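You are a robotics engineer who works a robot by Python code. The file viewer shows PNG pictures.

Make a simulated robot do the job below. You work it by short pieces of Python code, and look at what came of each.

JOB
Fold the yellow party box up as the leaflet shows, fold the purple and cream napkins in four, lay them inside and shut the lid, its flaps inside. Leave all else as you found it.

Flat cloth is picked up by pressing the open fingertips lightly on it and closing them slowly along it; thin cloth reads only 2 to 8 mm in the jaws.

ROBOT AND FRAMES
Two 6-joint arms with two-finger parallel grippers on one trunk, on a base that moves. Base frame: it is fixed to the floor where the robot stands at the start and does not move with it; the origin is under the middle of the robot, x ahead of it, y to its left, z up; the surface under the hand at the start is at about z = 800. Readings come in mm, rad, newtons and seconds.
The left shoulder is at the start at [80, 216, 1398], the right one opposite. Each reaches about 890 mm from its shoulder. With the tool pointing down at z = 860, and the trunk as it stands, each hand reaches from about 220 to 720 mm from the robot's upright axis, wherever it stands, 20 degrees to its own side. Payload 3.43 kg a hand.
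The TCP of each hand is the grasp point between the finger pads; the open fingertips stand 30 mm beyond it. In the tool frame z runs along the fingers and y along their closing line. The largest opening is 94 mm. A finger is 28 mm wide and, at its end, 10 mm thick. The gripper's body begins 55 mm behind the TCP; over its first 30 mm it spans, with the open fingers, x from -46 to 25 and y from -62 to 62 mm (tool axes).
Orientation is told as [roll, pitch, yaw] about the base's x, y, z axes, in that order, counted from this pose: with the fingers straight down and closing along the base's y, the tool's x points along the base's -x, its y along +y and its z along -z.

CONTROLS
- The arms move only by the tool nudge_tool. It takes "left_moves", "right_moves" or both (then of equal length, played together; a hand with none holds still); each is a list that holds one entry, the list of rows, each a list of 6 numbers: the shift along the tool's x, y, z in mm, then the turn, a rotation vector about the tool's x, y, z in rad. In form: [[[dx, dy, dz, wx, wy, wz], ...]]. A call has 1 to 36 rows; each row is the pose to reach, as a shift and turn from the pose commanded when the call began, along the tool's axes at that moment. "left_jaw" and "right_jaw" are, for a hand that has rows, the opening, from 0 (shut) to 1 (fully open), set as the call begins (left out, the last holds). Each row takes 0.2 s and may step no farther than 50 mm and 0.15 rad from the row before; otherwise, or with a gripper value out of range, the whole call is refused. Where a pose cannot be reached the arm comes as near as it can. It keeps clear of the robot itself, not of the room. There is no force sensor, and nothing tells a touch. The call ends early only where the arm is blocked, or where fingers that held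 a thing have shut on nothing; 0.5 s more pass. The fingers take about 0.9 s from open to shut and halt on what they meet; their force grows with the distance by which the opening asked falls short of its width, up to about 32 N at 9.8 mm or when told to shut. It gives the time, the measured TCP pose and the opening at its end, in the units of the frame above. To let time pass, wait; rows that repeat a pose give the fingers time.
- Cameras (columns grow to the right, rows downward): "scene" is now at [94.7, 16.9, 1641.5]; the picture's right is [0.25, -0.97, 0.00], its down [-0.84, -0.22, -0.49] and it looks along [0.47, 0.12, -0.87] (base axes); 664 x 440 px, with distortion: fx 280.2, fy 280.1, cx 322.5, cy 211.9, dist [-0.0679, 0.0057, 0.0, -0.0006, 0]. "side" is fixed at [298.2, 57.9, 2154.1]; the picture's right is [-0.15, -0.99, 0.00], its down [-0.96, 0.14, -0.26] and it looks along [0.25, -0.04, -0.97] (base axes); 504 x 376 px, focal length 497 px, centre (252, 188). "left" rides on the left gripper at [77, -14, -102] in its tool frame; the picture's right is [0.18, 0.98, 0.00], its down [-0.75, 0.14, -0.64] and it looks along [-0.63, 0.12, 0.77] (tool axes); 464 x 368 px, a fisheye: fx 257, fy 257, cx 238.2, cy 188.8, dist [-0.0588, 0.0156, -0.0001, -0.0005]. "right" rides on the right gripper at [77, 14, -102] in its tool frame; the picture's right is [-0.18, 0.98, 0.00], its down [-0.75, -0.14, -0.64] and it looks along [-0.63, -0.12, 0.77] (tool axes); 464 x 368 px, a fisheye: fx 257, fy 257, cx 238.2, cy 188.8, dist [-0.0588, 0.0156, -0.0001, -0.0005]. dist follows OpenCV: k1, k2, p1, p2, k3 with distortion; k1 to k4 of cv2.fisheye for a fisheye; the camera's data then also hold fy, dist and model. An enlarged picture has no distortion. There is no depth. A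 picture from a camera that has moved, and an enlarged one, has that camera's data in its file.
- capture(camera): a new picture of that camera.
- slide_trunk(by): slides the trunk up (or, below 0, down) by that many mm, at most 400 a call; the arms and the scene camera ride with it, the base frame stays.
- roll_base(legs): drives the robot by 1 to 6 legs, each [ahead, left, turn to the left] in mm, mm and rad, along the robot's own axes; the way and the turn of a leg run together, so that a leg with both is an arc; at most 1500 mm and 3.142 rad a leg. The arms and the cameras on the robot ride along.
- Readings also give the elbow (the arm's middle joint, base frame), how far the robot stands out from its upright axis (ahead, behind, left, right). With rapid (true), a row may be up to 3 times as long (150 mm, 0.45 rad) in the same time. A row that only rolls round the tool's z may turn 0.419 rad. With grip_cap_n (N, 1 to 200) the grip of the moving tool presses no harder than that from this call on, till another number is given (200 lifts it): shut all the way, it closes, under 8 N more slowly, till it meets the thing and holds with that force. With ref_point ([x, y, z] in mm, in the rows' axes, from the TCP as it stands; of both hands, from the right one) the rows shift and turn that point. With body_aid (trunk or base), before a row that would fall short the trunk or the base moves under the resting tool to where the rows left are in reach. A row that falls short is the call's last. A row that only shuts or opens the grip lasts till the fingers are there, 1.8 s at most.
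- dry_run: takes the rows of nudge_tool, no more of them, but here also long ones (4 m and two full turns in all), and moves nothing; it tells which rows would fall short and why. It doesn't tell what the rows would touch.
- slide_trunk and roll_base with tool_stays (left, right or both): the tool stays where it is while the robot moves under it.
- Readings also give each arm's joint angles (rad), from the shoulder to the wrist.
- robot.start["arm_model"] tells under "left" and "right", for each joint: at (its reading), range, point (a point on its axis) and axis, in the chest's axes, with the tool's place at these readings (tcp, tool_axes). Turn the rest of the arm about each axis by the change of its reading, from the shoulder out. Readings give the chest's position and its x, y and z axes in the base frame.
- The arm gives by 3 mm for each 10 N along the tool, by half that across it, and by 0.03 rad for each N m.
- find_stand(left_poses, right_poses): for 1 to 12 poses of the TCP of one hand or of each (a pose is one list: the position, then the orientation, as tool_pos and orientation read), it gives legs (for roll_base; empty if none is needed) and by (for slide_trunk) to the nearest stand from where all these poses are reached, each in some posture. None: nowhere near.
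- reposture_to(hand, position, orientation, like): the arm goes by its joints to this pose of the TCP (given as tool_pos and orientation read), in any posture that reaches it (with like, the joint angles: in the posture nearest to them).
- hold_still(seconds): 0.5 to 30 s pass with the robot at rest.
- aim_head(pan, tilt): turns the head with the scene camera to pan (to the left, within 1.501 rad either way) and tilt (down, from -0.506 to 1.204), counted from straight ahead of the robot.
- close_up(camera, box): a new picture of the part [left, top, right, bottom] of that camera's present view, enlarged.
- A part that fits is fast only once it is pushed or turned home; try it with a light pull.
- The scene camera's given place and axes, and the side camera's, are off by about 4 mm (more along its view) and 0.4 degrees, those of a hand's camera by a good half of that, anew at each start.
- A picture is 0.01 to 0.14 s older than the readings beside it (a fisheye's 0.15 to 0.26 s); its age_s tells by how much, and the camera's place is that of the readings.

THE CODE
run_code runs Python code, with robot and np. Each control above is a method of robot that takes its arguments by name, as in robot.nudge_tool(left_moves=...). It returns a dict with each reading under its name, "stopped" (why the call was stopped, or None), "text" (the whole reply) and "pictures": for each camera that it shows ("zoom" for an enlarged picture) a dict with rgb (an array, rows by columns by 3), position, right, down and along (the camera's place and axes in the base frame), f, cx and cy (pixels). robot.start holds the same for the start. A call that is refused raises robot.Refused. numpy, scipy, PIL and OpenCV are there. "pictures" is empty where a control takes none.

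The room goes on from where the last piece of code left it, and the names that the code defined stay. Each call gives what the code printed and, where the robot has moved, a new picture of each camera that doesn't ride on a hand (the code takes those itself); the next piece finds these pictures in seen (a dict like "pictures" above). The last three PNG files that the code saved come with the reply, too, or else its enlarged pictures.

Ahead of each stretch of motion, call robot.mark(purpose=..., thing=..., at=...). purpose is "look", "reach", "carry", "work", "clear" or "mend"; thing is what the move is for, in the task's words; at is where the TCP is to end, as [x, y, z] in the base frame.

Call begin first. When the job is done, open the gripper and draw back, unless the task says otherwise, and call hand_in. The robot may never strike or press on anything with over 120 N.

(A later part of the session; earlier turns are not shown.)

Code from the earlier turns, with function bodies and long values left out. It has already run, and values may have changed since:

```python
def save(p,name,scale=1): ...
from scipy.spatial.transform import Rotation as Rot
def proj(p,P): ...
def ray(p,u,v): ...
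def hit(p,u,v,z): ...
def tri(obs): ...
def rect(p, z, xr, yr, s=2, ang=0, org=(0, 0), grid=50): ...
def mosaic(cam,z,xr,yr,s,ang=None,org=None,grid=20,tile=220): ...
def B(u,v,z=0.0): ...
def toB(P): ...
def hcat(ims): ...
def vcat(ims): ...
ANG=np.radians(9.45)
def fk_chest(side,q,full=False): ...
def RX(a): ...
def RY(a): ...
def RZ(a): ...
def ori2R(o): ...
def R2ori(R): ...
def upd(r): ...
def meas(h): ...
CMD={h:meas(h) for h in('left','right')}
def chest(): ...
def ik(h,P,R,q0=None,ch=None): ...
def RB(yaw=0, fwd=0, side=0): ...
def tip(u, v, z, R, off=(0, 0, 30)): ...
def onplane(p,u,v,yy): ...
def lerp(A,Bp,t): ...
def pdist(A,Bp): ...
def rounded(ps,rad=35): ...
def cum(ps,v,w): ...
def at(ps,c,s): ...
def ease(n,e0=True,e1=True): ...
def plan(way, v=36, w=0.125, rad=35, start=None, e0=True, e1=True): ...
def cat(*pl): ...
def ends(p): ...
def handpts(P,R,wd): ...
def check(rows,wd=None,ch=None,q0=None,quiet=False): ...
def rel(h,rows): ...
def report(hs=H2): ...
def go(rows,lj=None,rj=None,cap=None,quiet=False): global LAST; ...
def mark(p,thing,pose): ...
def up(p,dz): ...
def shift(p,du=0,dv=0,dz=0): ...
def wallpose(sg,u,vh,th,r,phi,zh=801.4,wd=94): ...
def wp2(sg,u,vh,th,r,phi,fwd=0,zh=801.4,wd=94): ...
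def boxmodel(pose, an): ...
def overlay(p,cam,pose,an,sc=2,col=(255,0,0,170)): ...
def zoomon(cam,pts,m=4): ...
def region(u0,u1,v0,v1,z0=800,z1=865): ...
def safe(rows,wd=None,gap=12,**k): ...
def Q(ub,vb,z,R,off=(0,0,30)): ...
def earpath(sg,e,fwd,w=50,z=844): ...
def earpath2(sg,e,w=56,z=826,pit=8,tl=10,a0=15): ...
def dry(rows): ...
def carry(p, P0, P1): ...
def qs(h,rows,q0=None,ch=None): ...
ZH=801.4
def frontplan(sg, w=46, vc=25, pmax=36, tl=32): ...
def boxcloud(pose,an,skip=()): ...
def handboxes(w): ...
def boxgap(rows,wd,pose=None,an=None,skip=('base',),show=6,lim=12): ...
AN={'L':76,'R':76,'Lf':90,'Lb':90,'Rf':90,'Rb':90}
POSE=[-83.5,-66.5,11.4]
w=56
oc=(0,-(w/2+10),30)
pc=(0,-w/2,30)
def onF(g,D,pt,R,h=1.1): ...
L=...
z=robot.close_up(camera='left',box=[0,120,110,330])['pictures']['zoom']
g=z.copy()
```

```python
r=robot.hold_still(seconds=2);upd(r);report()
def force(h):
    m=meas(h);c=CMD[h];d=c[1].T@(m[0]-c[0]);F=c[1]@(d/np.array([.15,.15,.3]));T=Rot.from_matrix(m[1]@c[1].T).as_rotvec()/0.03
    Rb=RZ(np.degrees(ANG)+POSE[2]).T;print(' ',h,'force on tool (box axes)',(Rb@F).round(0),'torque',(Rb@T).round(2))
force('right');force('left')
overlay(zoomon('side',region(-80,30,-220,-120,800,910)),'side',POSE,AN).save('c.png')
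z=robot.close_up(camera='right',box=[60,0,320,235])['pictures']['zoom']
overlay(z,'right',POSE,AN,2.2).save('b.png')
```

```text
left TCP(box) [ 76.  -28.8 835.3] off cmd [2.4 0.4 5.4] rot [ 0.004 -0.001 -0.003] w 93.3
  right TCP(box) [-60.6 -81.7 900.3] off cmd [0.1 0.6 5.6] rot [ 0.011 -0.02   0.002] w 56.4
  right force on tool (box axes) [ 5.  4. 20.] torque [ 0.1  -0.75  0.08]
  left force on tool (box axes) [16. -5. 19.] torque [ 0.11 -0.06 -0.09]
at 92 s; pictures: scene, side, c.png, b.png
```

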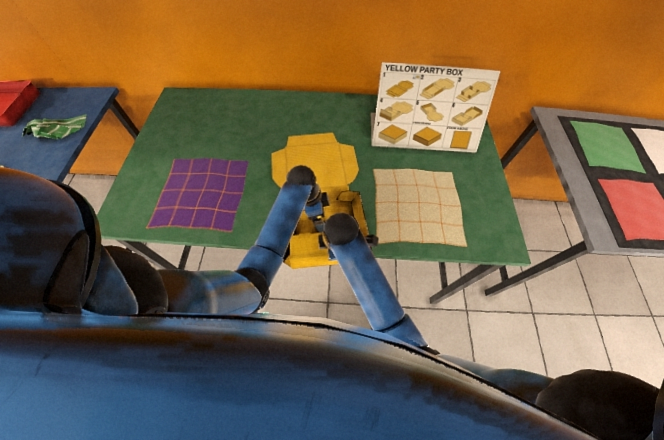

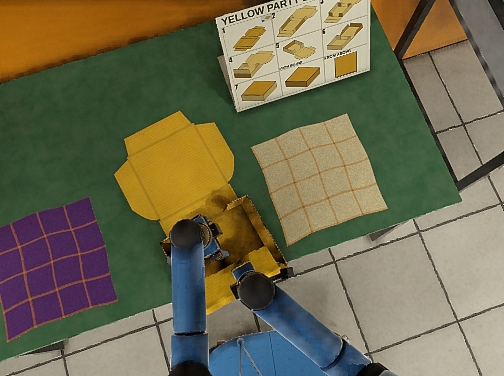

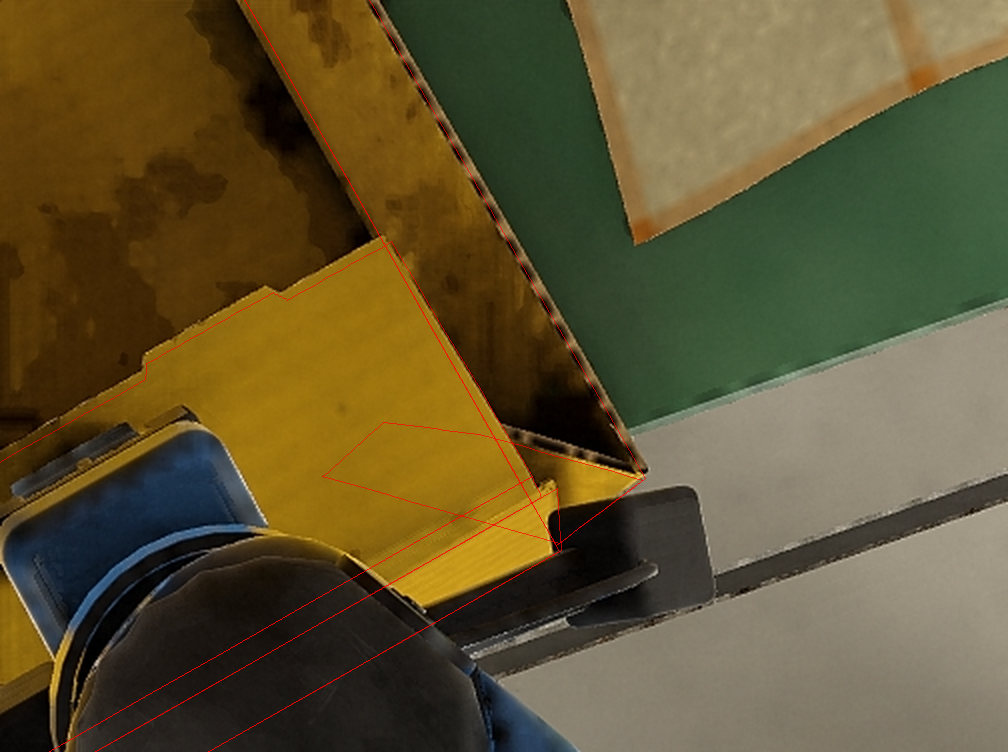

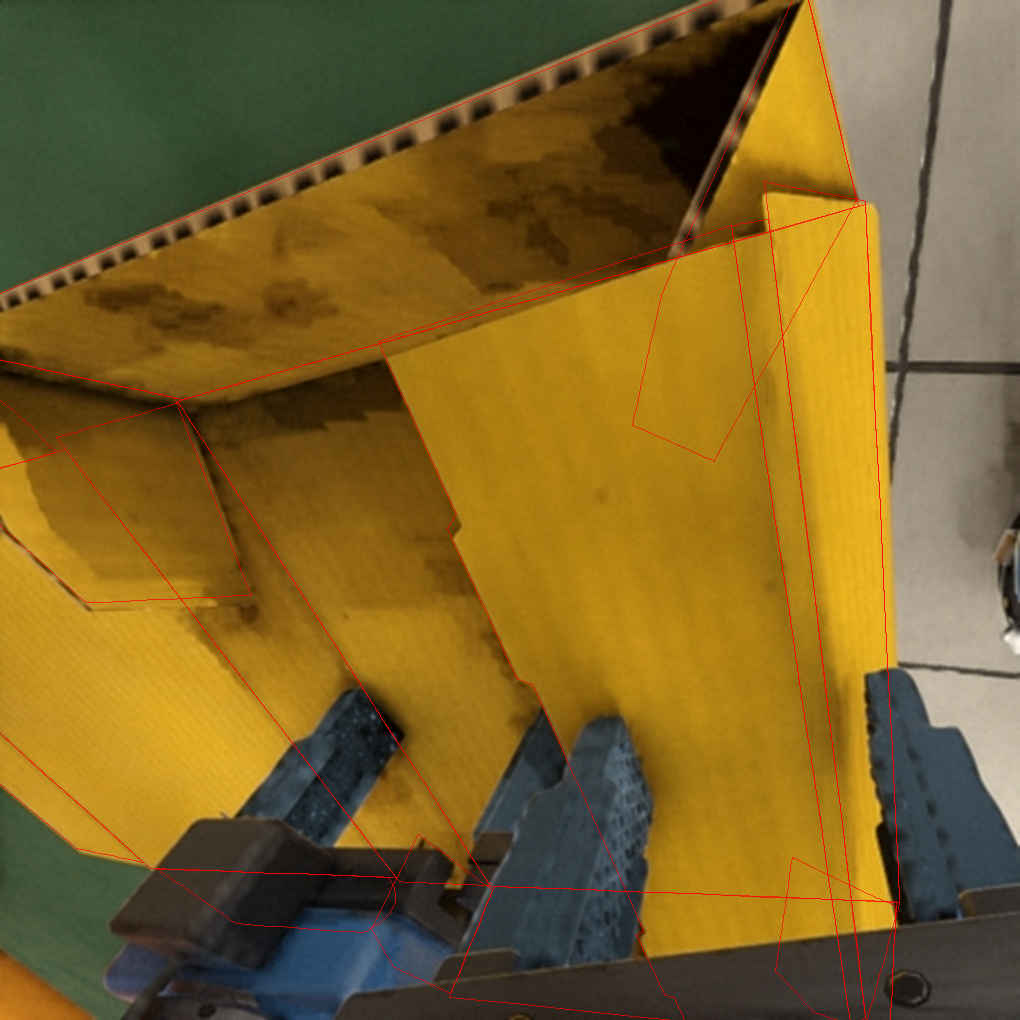

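```python
L=[Q(ub,-20,z,RB(90,12,0),pc) for ub,z in((50,872),(47,873),(44,874),(41,874.5),(40,874.5),(40,874.5))]
go({'right':L});force('right');force('left')
AN.update(F=90,F2=38,F3=38,Lf=92,Rf=92,L=74,R=74)
overlay(zoomon('side',region(-80,30,-220,-120,800,910)),'side',POSE,AN).save('c.png')
z=robot.close_up(camera='right',box=[60,0,320,235])['pictures']['zoom']
overlay(z,'right',POSE,AN,2.2).save('b.png')
```

```text
t 92.8
  right TCP(box) [-71.1 -83.7 901.9] off cmd [2.2 1.1 3.9] rot [ 0.01  -0.018  0.002] w 56.8
  right force on tool (box axes) [18.  4. 15.] torque [ 0.1  -0.69  0.08]
  left force on tool (box axes) [16. -5. 19.] torque [ 0.11 -0.06 -0.09]
at 93 s; pictures: scene, side, c.png, b.png
```

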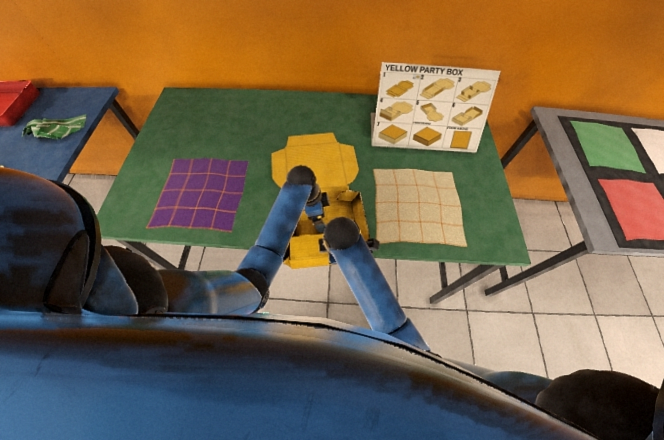

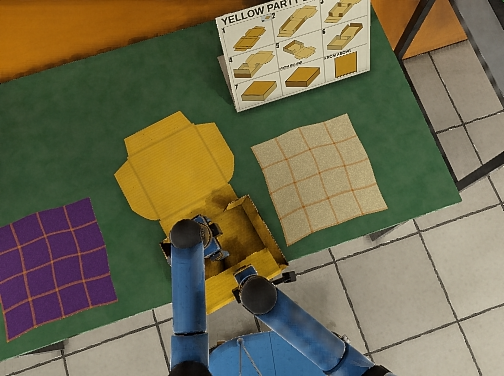

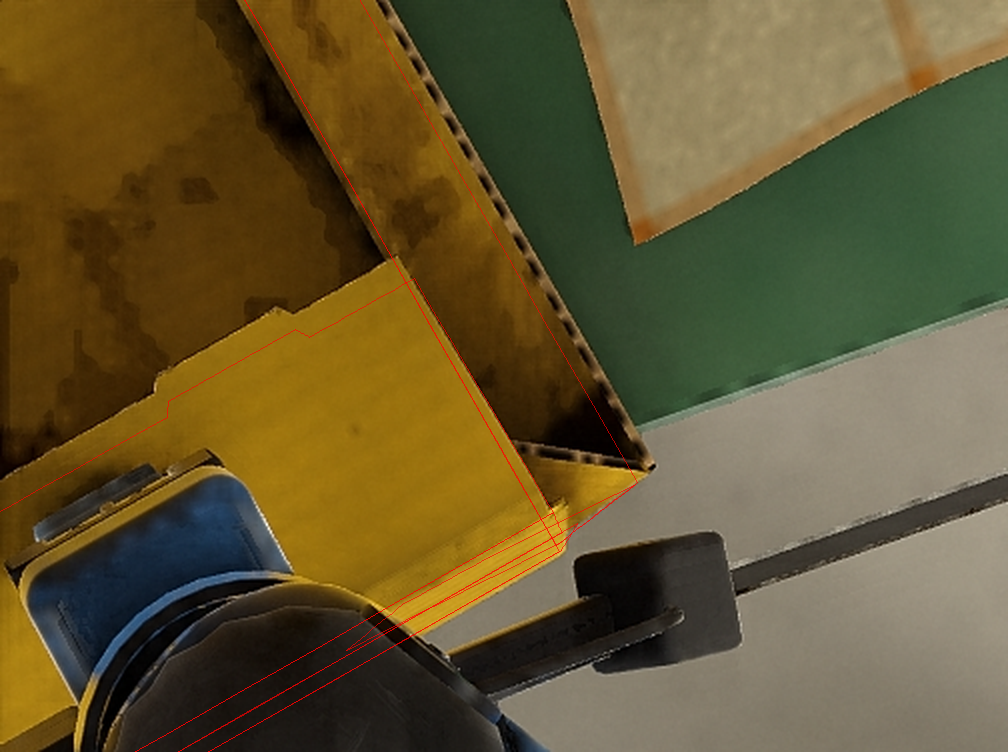

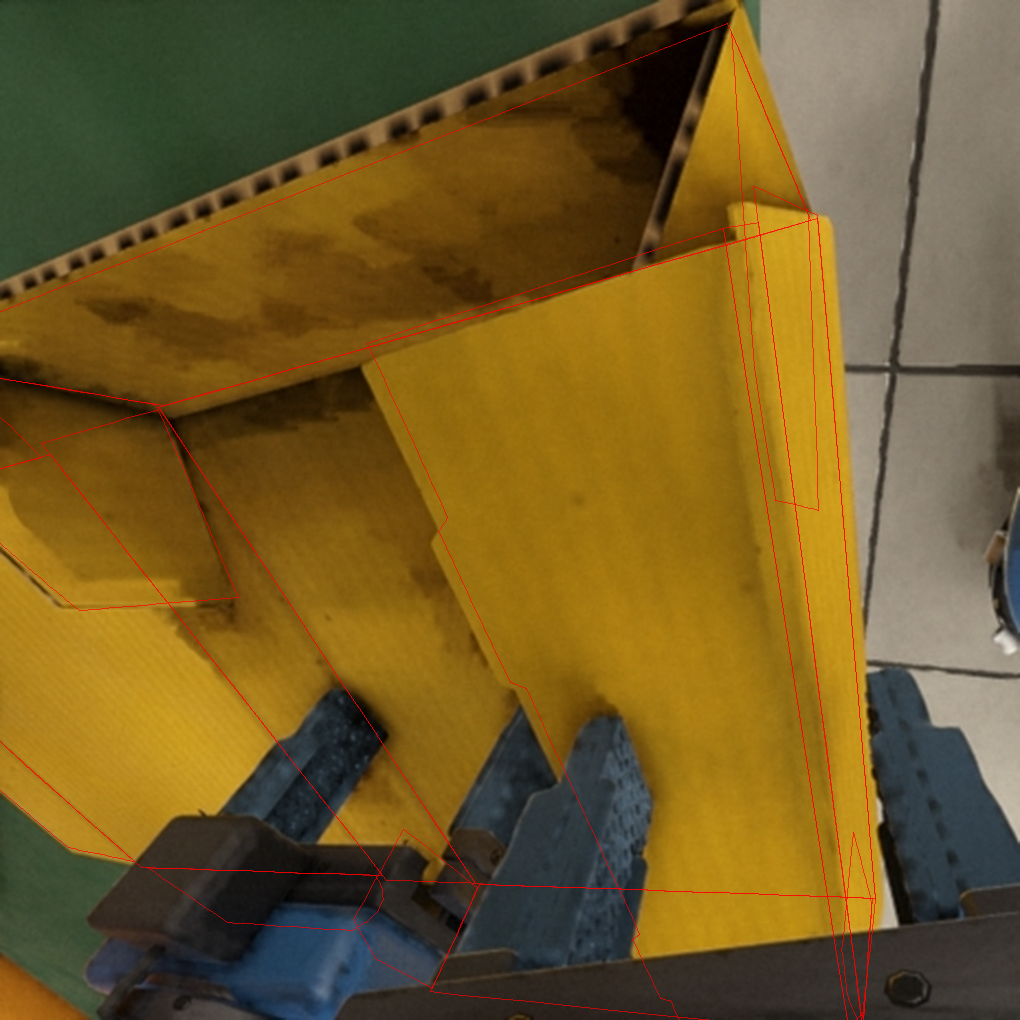

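```python
L=[Q(ub,-20,z,RB(90,p,0),pc) for ub,z,p in((38,881,15),(33,892,21),(24,903,27),(12,910,31),(-3,912,33),(-20,911,33),(-38,908,33),(-55,905,33),(-66,904,33))]
safe({'right':L})
mark('mend','yellow party box, front wall',L[-1])
go({'right':L});force('right')
AN.update(F=58,F2=18,F3=18,Lf=92,Rf=92,L=73,R=71)
overlay(zoomon('side',region(-170,170,-220,110,800,920)),'side',POSE,AN).save('c.png')
overlay(robot.capture(camera='right')['pictures']['right'],'right',POSE,AN,2.2).save('b.png')
overlay(zoomon('scene',region(-170,100,-220,100,800,920)),'scene',POSE,AN).save('a.png')
```

```text
rows 9 hand gap 52@0 arm gap 37@0 {'right': ('err 0.0 margin 0.36 dq 0.09 zmin 864', [-1.11, -0.4, 0.0, 2.2, -0.39, -1.37, -0.83])}
t 95.0
  right TCP(box) [-176.3 -105.7  914.4] off cmd [7.  1.4 0.5] rot [ 0.001 -0.002  0.001] w 56.0
  right force on tool (box axes) [41. -0. 13.] torque [ 0.   -0.07  0.04]
at 95 s; pictures: scene, side, c.png, b.png, a.png
```

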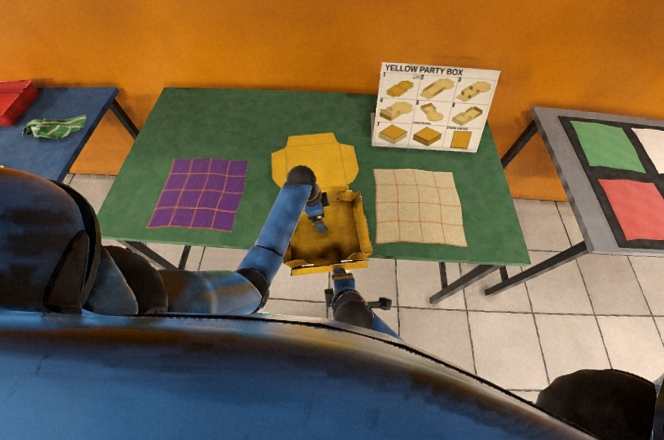

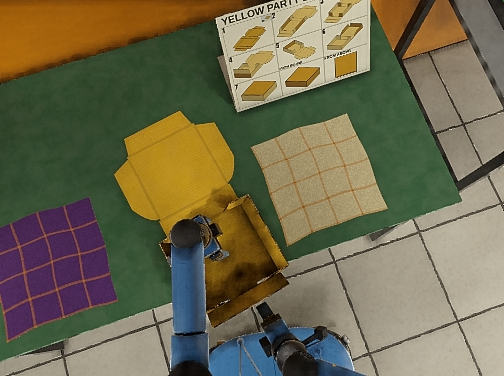

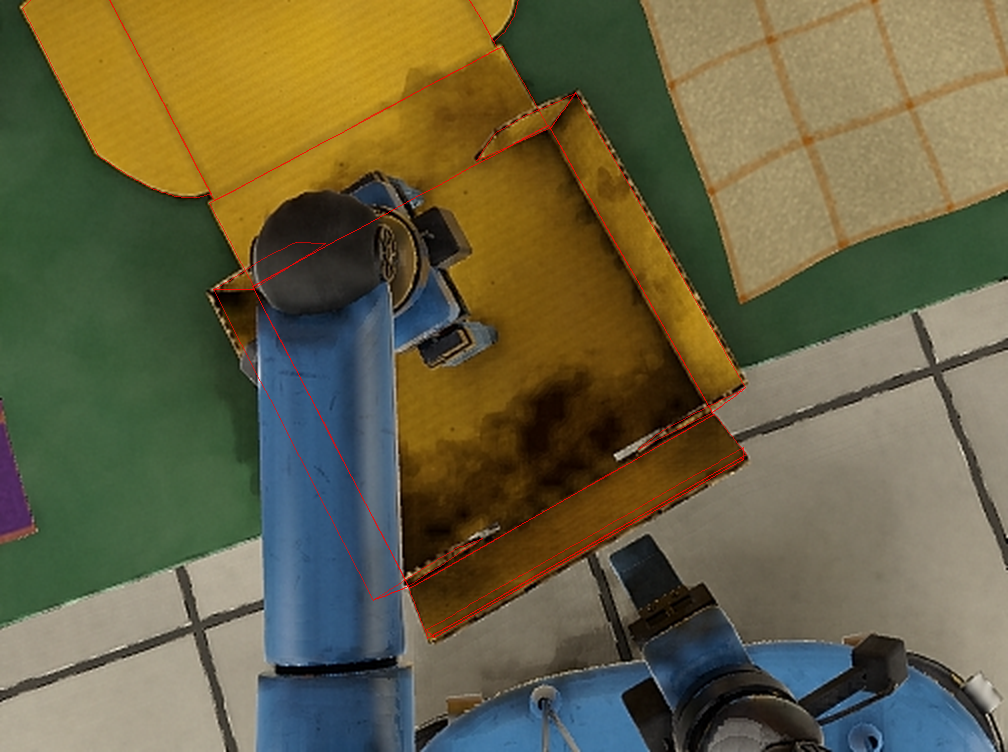

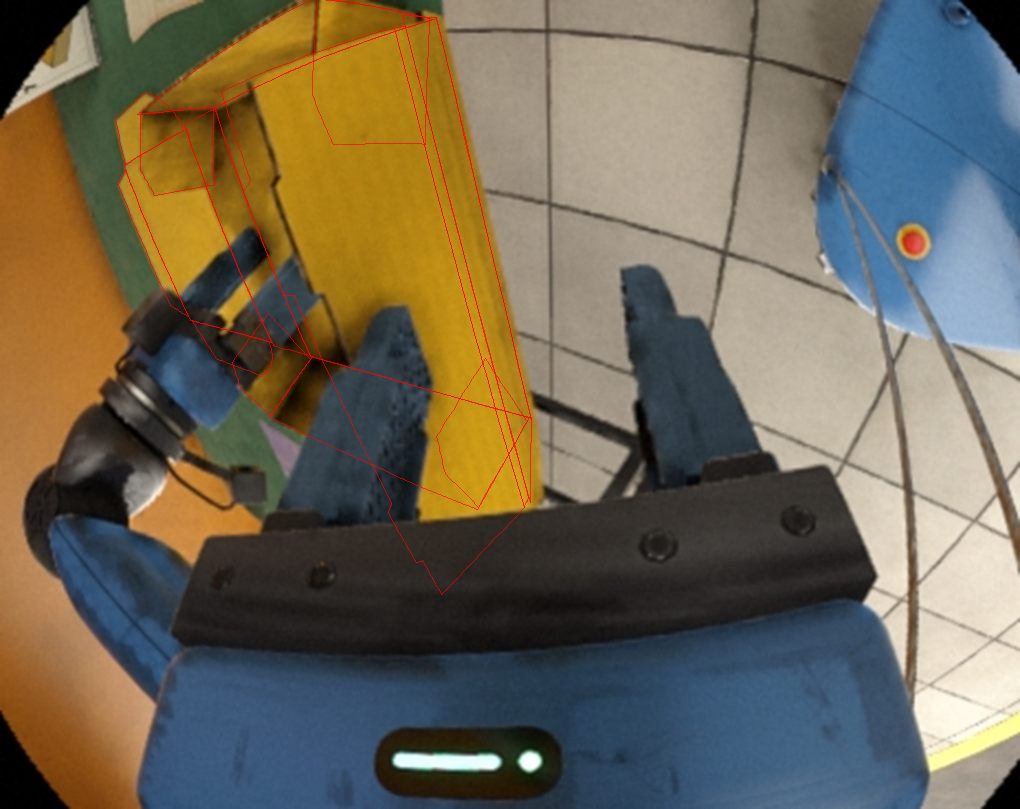

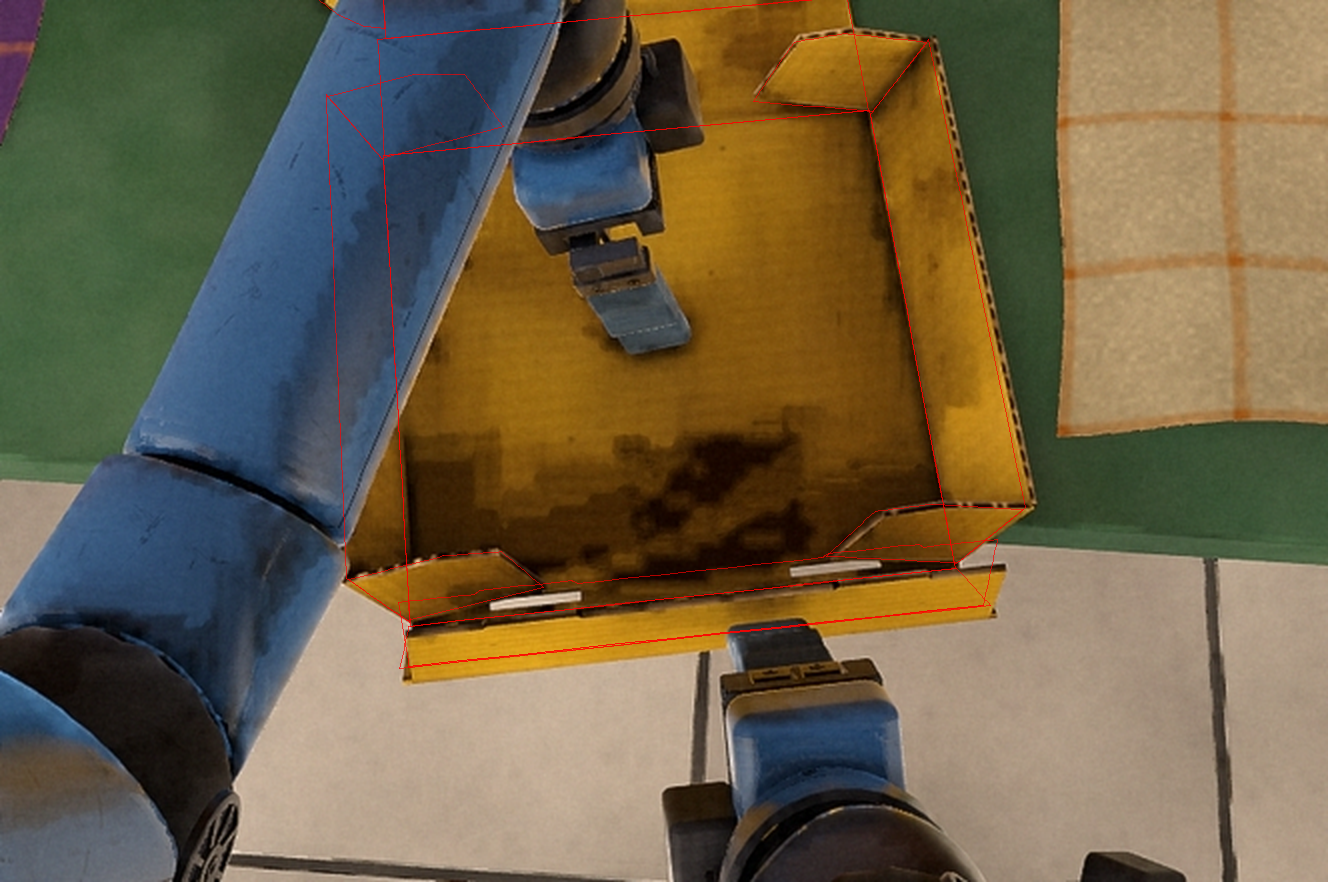

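```python
print(LAST['text'][:700])
r=robot.hold_still(seconds=0.5);upd(r);report()
```

```text
clock: 95.0
left_tool_pos: [519.3, 131.0, 835.3]
left_orientation: [0.002, -0.241, -1.21]
left_width: 93.3
left_joint angles: [-0.093, 0.192, 0.0, 1.447, 0.215, -1.532, -1.114]
left_elbow: [185.0, 206.0, 1049.0]
right_tool_pos: [283.0, 13.9, 914.4]
right_orientation: [-0.578, 0.0, 1.936]
right_width: 56.0
right_joint angles: [-1.087, -0.389, 0.0, 2.194, -0.377, -1.367, -0.855]
right_elbow: [32.0, -307.0, 1049.0]
right hand out of reach, approached as far as the arm can: row 9 (row 9: the arm would meet the robot's body; short by 7.0 mm and 0.0 rad)
right joints allow a turn about the tool's z of: [3.84, 0.0]
trunk travel left (down, up): [-729.0, 111.0]
robot x, y, heading: [0.2, -1.8, 0.002
  left TCP(box) [ 76.  -28.9 835.3] off cmd [2.3 0.3 5.4] rot [ 0.004 -0.001 -0.003] w 93.3
  right TCP(box) [-176.2 -105.6  914.3] off cmd [7.1 1.5 0.4] rot [ 0.    -0.     0.001] w 56.0
at 96 s; pictures: scene, side
```

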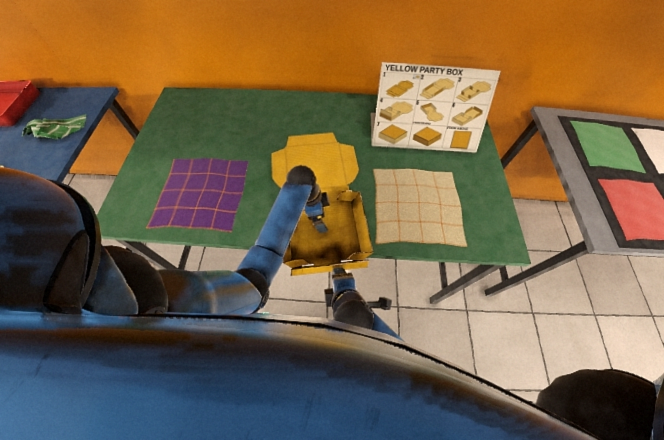

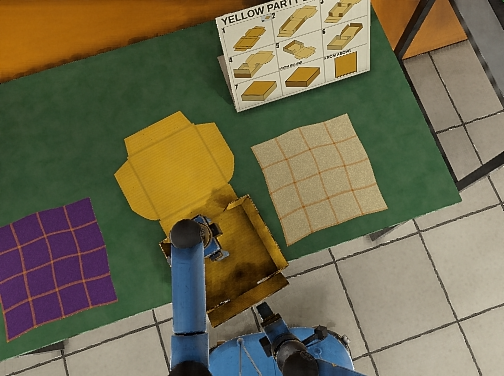

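```python
CMD['right']=meas('right')
_go=go
def go(rows,**k):
    ok=_go(rows,**k)
    if ok and 'out of reach' in LAST['text']:
        print('SHORT:',[l for l in LAST['text'].split('\n') if 'out of reach' in l])
        for h in rows:
            if h+' hand out of reach' in LAST['text']:CMD[h]=meas(h)
        return False
    return ok
AN.update(F=54,F2=18,F3=18)
RL=RB(0,0,2.5)
holdL=Q(182,46,797.0,RL,(0,-47,30));holdL2=Q(182,46,797.0,RL,(0,-34,30))
w=70;fc=(-14,w/2,30);nc=(14,w/2,30);cc=(0,w/2,30)
preR=Q(-50,-93,908,RB(0,25,40),fc)
cl=CMD['left'];cr=CMD['right']
rows=plan({'left':[up(cl,84),up(holdL,86),holdL],'right':[lerp(shift(cr,6,-25,6),shift(preR,-12,0,6),0.5),preR]},rad=20,w=0.13)
boxgap(rows,{'left':94,'right':70});safe(rows,{'left':94,'right':70})
def rollpath():
    out=[]
    for a in(72,80,89,98,106):
        t=np.radians(a);out.append(Q(-112.4*np.cos(t),-93,ZH+112.4*np.sin(t),RB(0,25,40),fc))
    def wallfit(ub,z,p,tl,pt,extra):
        R=RB(0,p,tl);d=[(RZ(np.degrees(ANG)).T@R@(np.array([x,-w/2,30])-np.array(pt)))[1] for x in(-14,14)]
        return Q(ub,-112.9-max(d)-extra,z,R,pt)
    for g,D,p,ex in((46,56,25,21),(40,58,25,12),(34,60,25,4),(28,62,24,0)):
        t=np.radians(g);out.append(wallfit(D*np.cos(t)-1.2*np.sin(t),865.4+D*np.sin(t)+1.2*np.cos(t),p,40,fc,ex))
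    out2=[]
    for ub,z,p,tl in((37,880.5,19,39),(39,877,14,37),(41,872.5,9,35),(43,867,4,32),(44,861,0,29),(44,855,0,26),(42.5,849,0,24),(40.5,844,0,22)):
        out2.append(wallfit(ub,z,p,tl,nc,0))
    return out,out2
R1,R2=rollpath()
e=ends(rows);print(pdist(R1[-1],R2[0]))
q=check(rows,quiet=True)
check({'right':R1+R2,'left':[holdL2]*len(R1+R2)},{'left':68,'right':70},q0=q)
dry({'left':rows['left'][::2]+[holdL2]*len(R1+R2),'right':rows['right'][::2]+R1+R2})
```

```text
boxgap left ['14:10 tip/L', '15:9 finger/L', '16:8 finger/L', '17:7 finger/L']
 boxgap right ['0:4 tip/F3', '1:3 tip/F3', '2:2 tip/F3', '3:1 tip/F3', '4:1 tip/F3', '5:1 tip/F3', '6:1 tip/F3', '7:2 tip/F3', '8:3 tip/F3', '9:7 tip/F3', '10:11 tip/F3', '16:12 tip/F3', '17:10 tip/F3']
rows 18 hand gap 143@1 arm gap 96@0 {'left': ('err 0.0 margin 0.12 dq 0.12 zmin 797', [-0.01, 0.21, 0.0, 1.42, -0.04, -1.65, 0.37]), 'right': ('err 0.0 margin 0.32 dq 0.09 zmin 848', [0.05, -0.36, 0.0, 2.04, 0.78, -1.49, -0.23])}
(np.float64(12.649773111675369), np.float64(0.08899359287465489))
rows 17 hand gap 91@16 arm gap 124@16 {'right': ('err 0.0 margin 0.30 dq 0.08 zmin 814', [-0.35, 0.19, 0.0, 1.49, 0.39, -1.68, 0.03]), 'left': ('err 0.0 margin 0.36 dq 0.03 zmin 797', [-0.04, 0.22, 0.0, 1.4, -0.04, -1.64, 0.4])}
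dry: every row is in reach
at 96 s; pictures: scene, side
```

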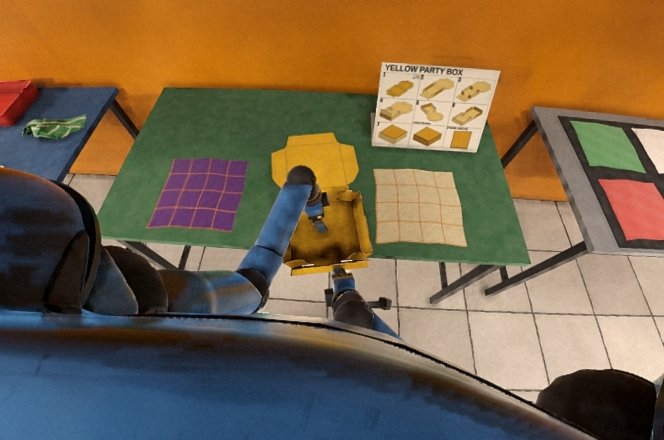

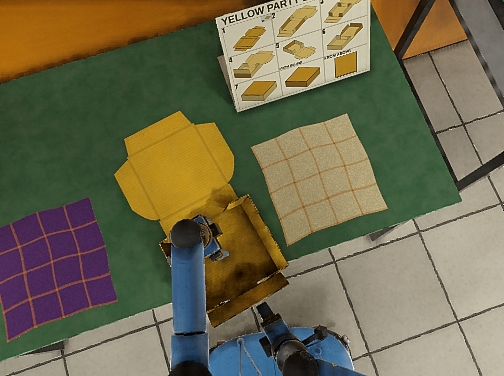

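```python
via=lerp(cr,preR,0.45);via=shift(via,-13,-18,0)
rows=plan({'left':[up(cl,84),up(holdL,86),holdL],'right':[via,preR]},rad=20,w=0.13)
boxgap(rows,{'left':94,'right':56});safe(rows,{'left':94,'right':70})
if dry(rows):
    mark('mend','yellow party box, side walls and front wall',preR)
    go(rows,lj=94,rj=56)
    overlay(zoomon('side',region(-170,170,-220,110,800,920)),'side',POSE,AN).save('c.png')
    overlay(robot.capture(camera='left')['pictures']['left'],'left',POSE,AN,2.2).save('b.png')
    overlay(robot.capture(camera='right')['pictures']['right'],'right',POSE,AN,2.2).save('a.png')
```

```text
boxgap left ['14:10 tip/L', '15:9 finger/L', '16:8 finger/L', '17:7 finger/L']
 boxgap right ['0:11 tip/F3', '1:11 tip/F3', '2:11 tip/F3', '16:12 tip/F3', '17:10 tip/F3']
rows 18 hand gap 144@0 arm gap 97@0 {'left': ('err 0.0 margin 0.12 dq 0.12 zmin 797', [-0.01, 0.21, 0.0, 1.42, -0.04, -1.65, 0.37]), 'right': ('err 0.0 margin 0.31 dq 0.09 zmin 848', [0.05, -0.36, 0.0, 2.04, 0.78, -1.49, -0.23])}
dry: every row is in reach
t 99.6
  left TCP(box) [ 77.6  59.9 834.2] off cmd [0.8 0.6 5.2] rot [-0.015 -0.01   0.001] w 92.9
  right TCP(box) [-131.8 -212.   902.2] off cmd [-0.8  0.2  0.4] rot [ 0.    -0.    -0.001] w 56.0
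at 100 s; pictures: scene, side, c.png, b.png, a.png
```

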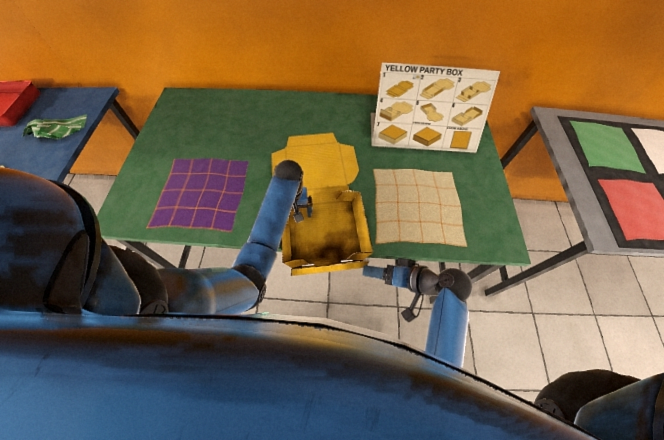

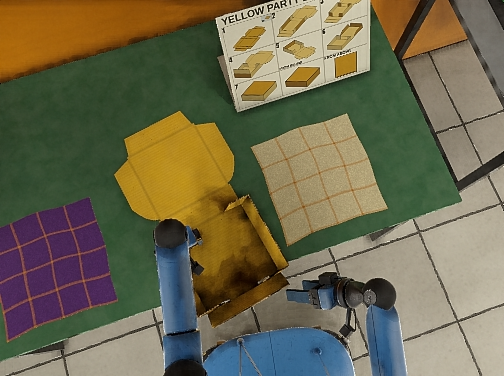

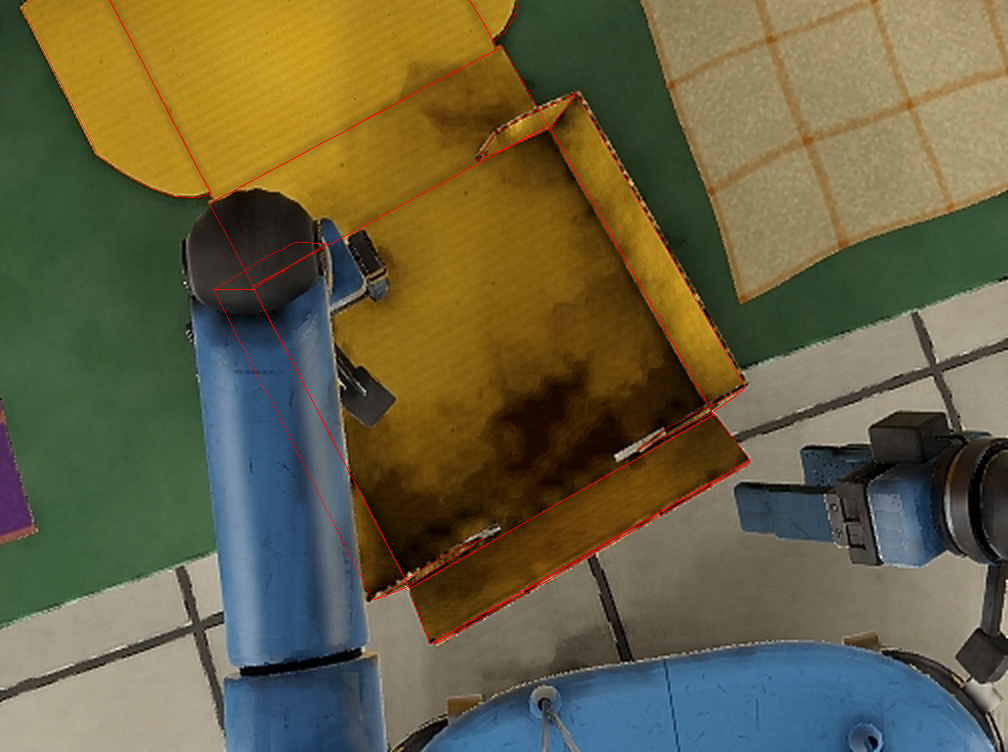

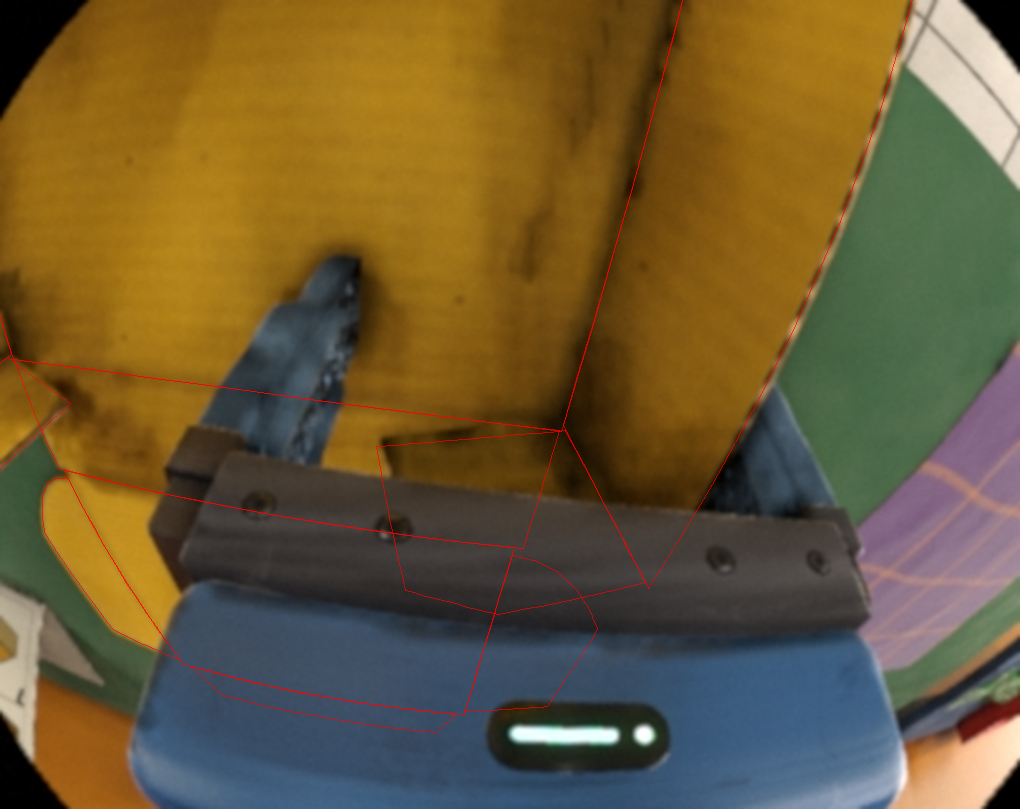

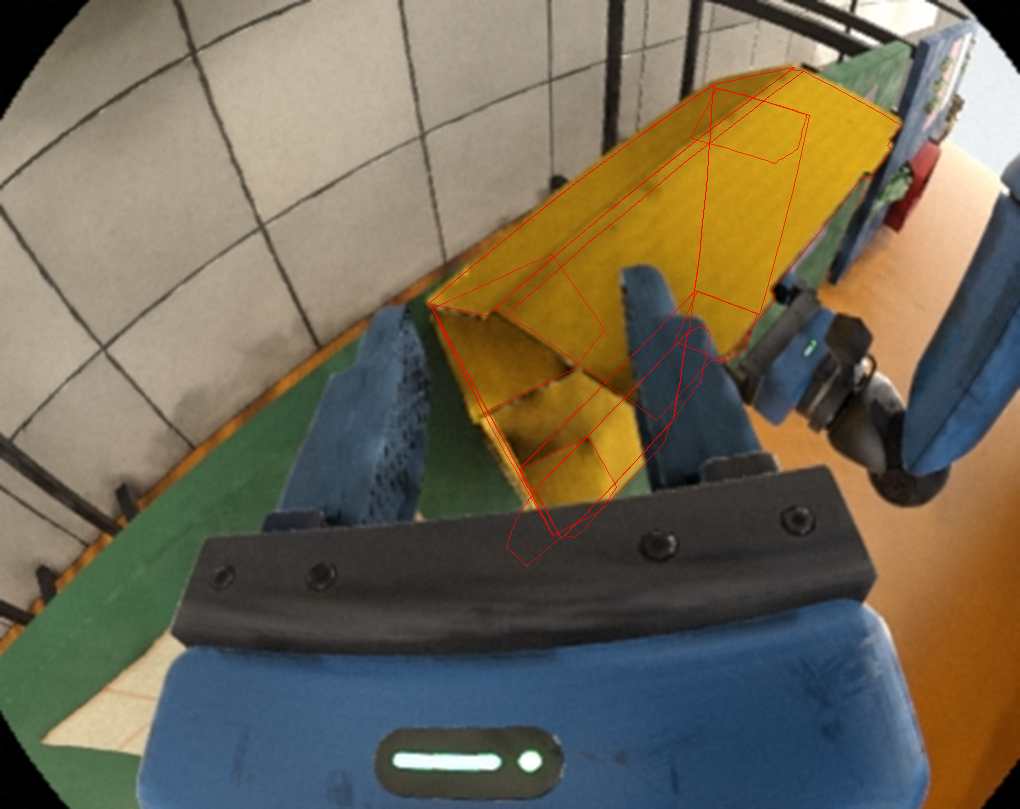

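```python
mark('work','yellow party box, left wall upright',holdL2)
go({'left':[lerp(holdL,holdL2,0.3),lerp(holdL,holdL2,0.9),holdL2],'right':[preR]*3},lj=68,rj=70);force('left')
AN.update(L=89)
overlay(zoomon('side',region(-170,170,-220,110,800,920)),'side',POSE,AN).save('c.png')
overlay(robot.capture(camera='left')['pictures']['left'],'left',POSE,AN,2.2).save('b.png')
```

```text
t 100.6
  left TCP(box) [ 80.8  46.8 833.7] off cmd [1.4 0.2 5.2] rot [-0.017 -0.012  0.001] w 68.2
  right TCP(box) [-131.4 -211.7  902.1] off cmd [-0.4  0.6  0.3] rot [-0.002 -0.    -0.   ] w 70.1
  left force on tool (box axes) [10.  0. 18.] torque [-0.69 -0.17  0.03]
at 101 s; pictures: scene, side, c.png, b.png
```

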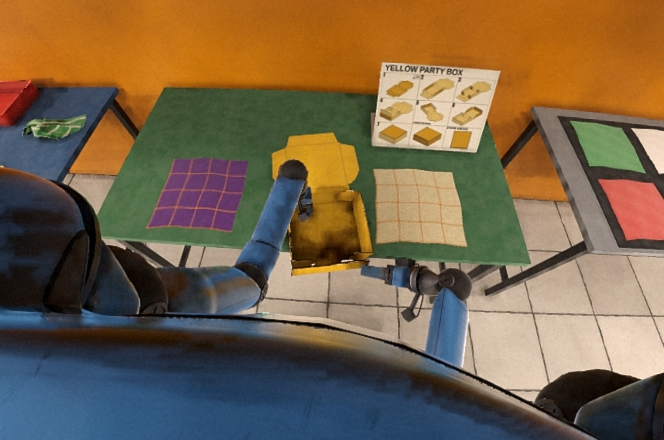

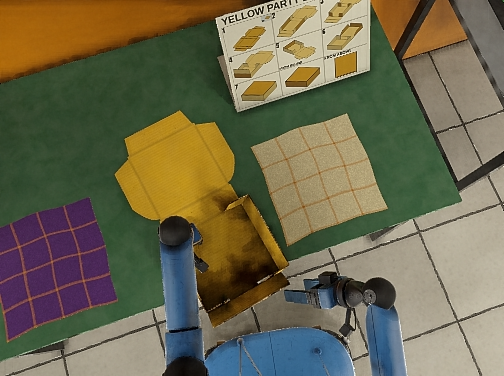

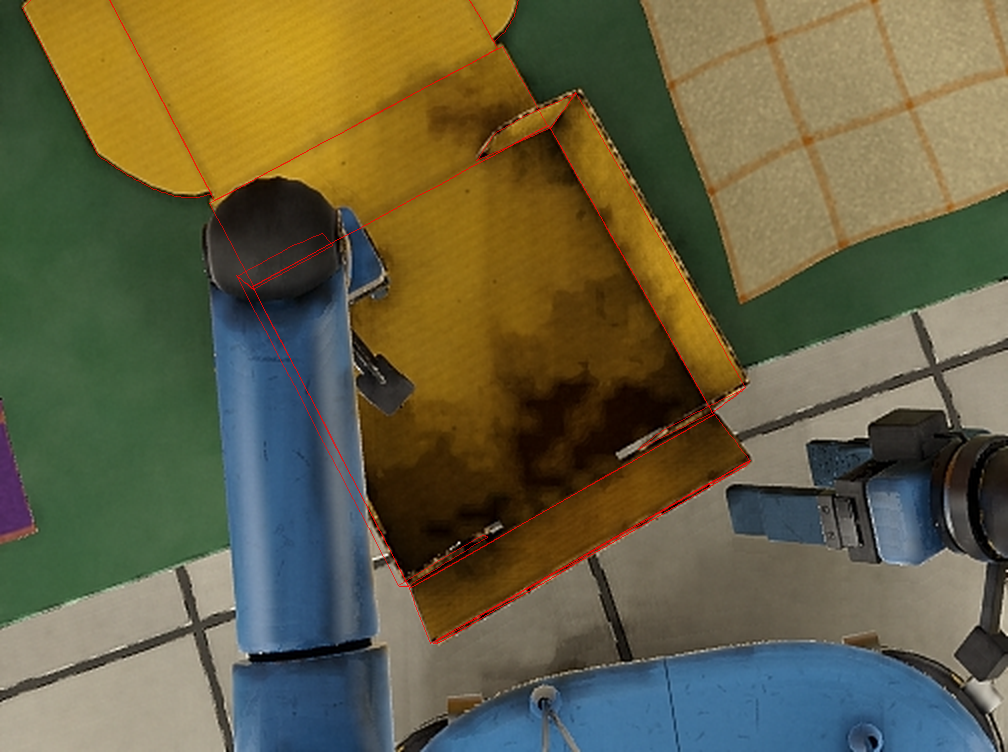

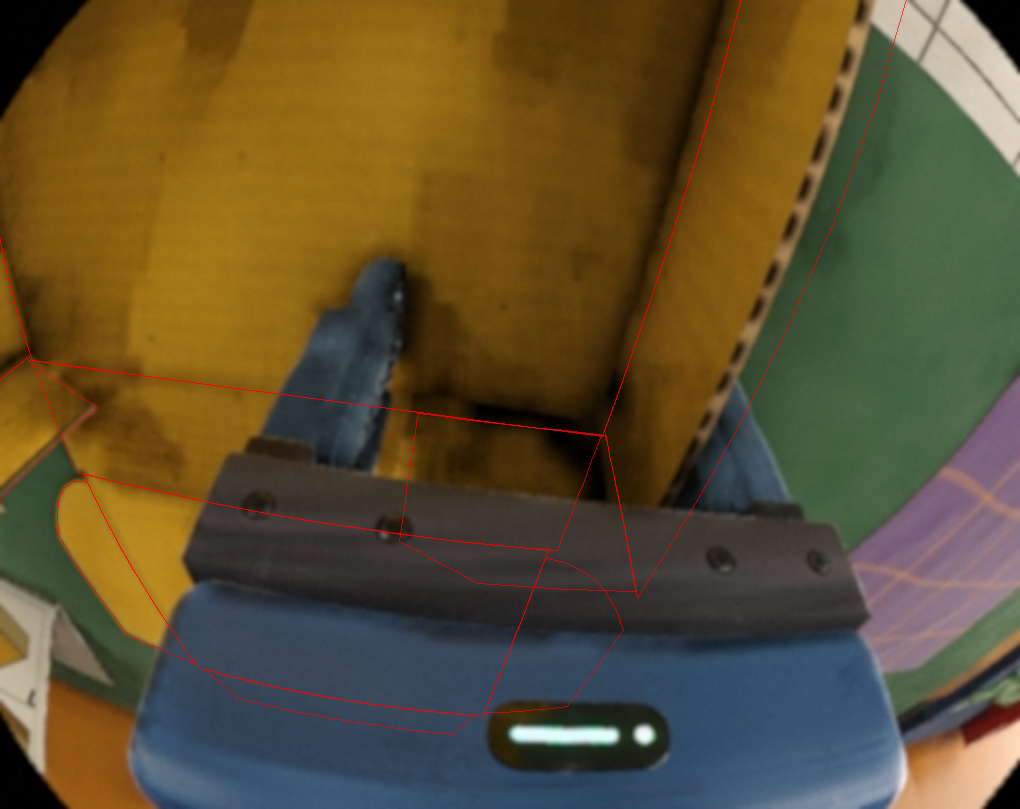

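```python
POSE=[-83,-67.2,11.4]
R1,R2=rollpath()
R1=R1[:5]+[shift(p,0,-1.3,0) for p in R1[5:]];R2=[shift(p,0,-1.3,0) for p in R2]
mark('work','yellow party box, front wall',R1[-1])
go({'right':R1+[R1[-1]]});force('right');force('left')
AN.update(L=92,R=89,F=90,F2=32,F3=32)
overlay(zoomon('side',region(-130,170,-220,110,800,920)),'side',POSE,AN).save('c.png')
overlay(zoomon('scene',region(-130,60,-200,80,800,920)),'scene',POSE,AN).save('b.png')
overlay(robot.capture(camera='right')['pictures']['right'],'right',POSE,AN,2.2).save('a.png')
```

```text
t 102.8
  right TCP(box) [ -34.2 -168.8  891.2] off cmd [-1.  -0.9  1.5] rot [ 0.004 -0.002 -0.002] w 70.3
  right force on tool (box axes) [-5. -1.  6.] torque [ 0.1  -0.1  -0.06]
  left force on tool (box axes) [10. -1. 18.] torque [-0.62 -0.17  0.04]
at 103 s; pictures: scene, side, c.png, b.png, a.png
```

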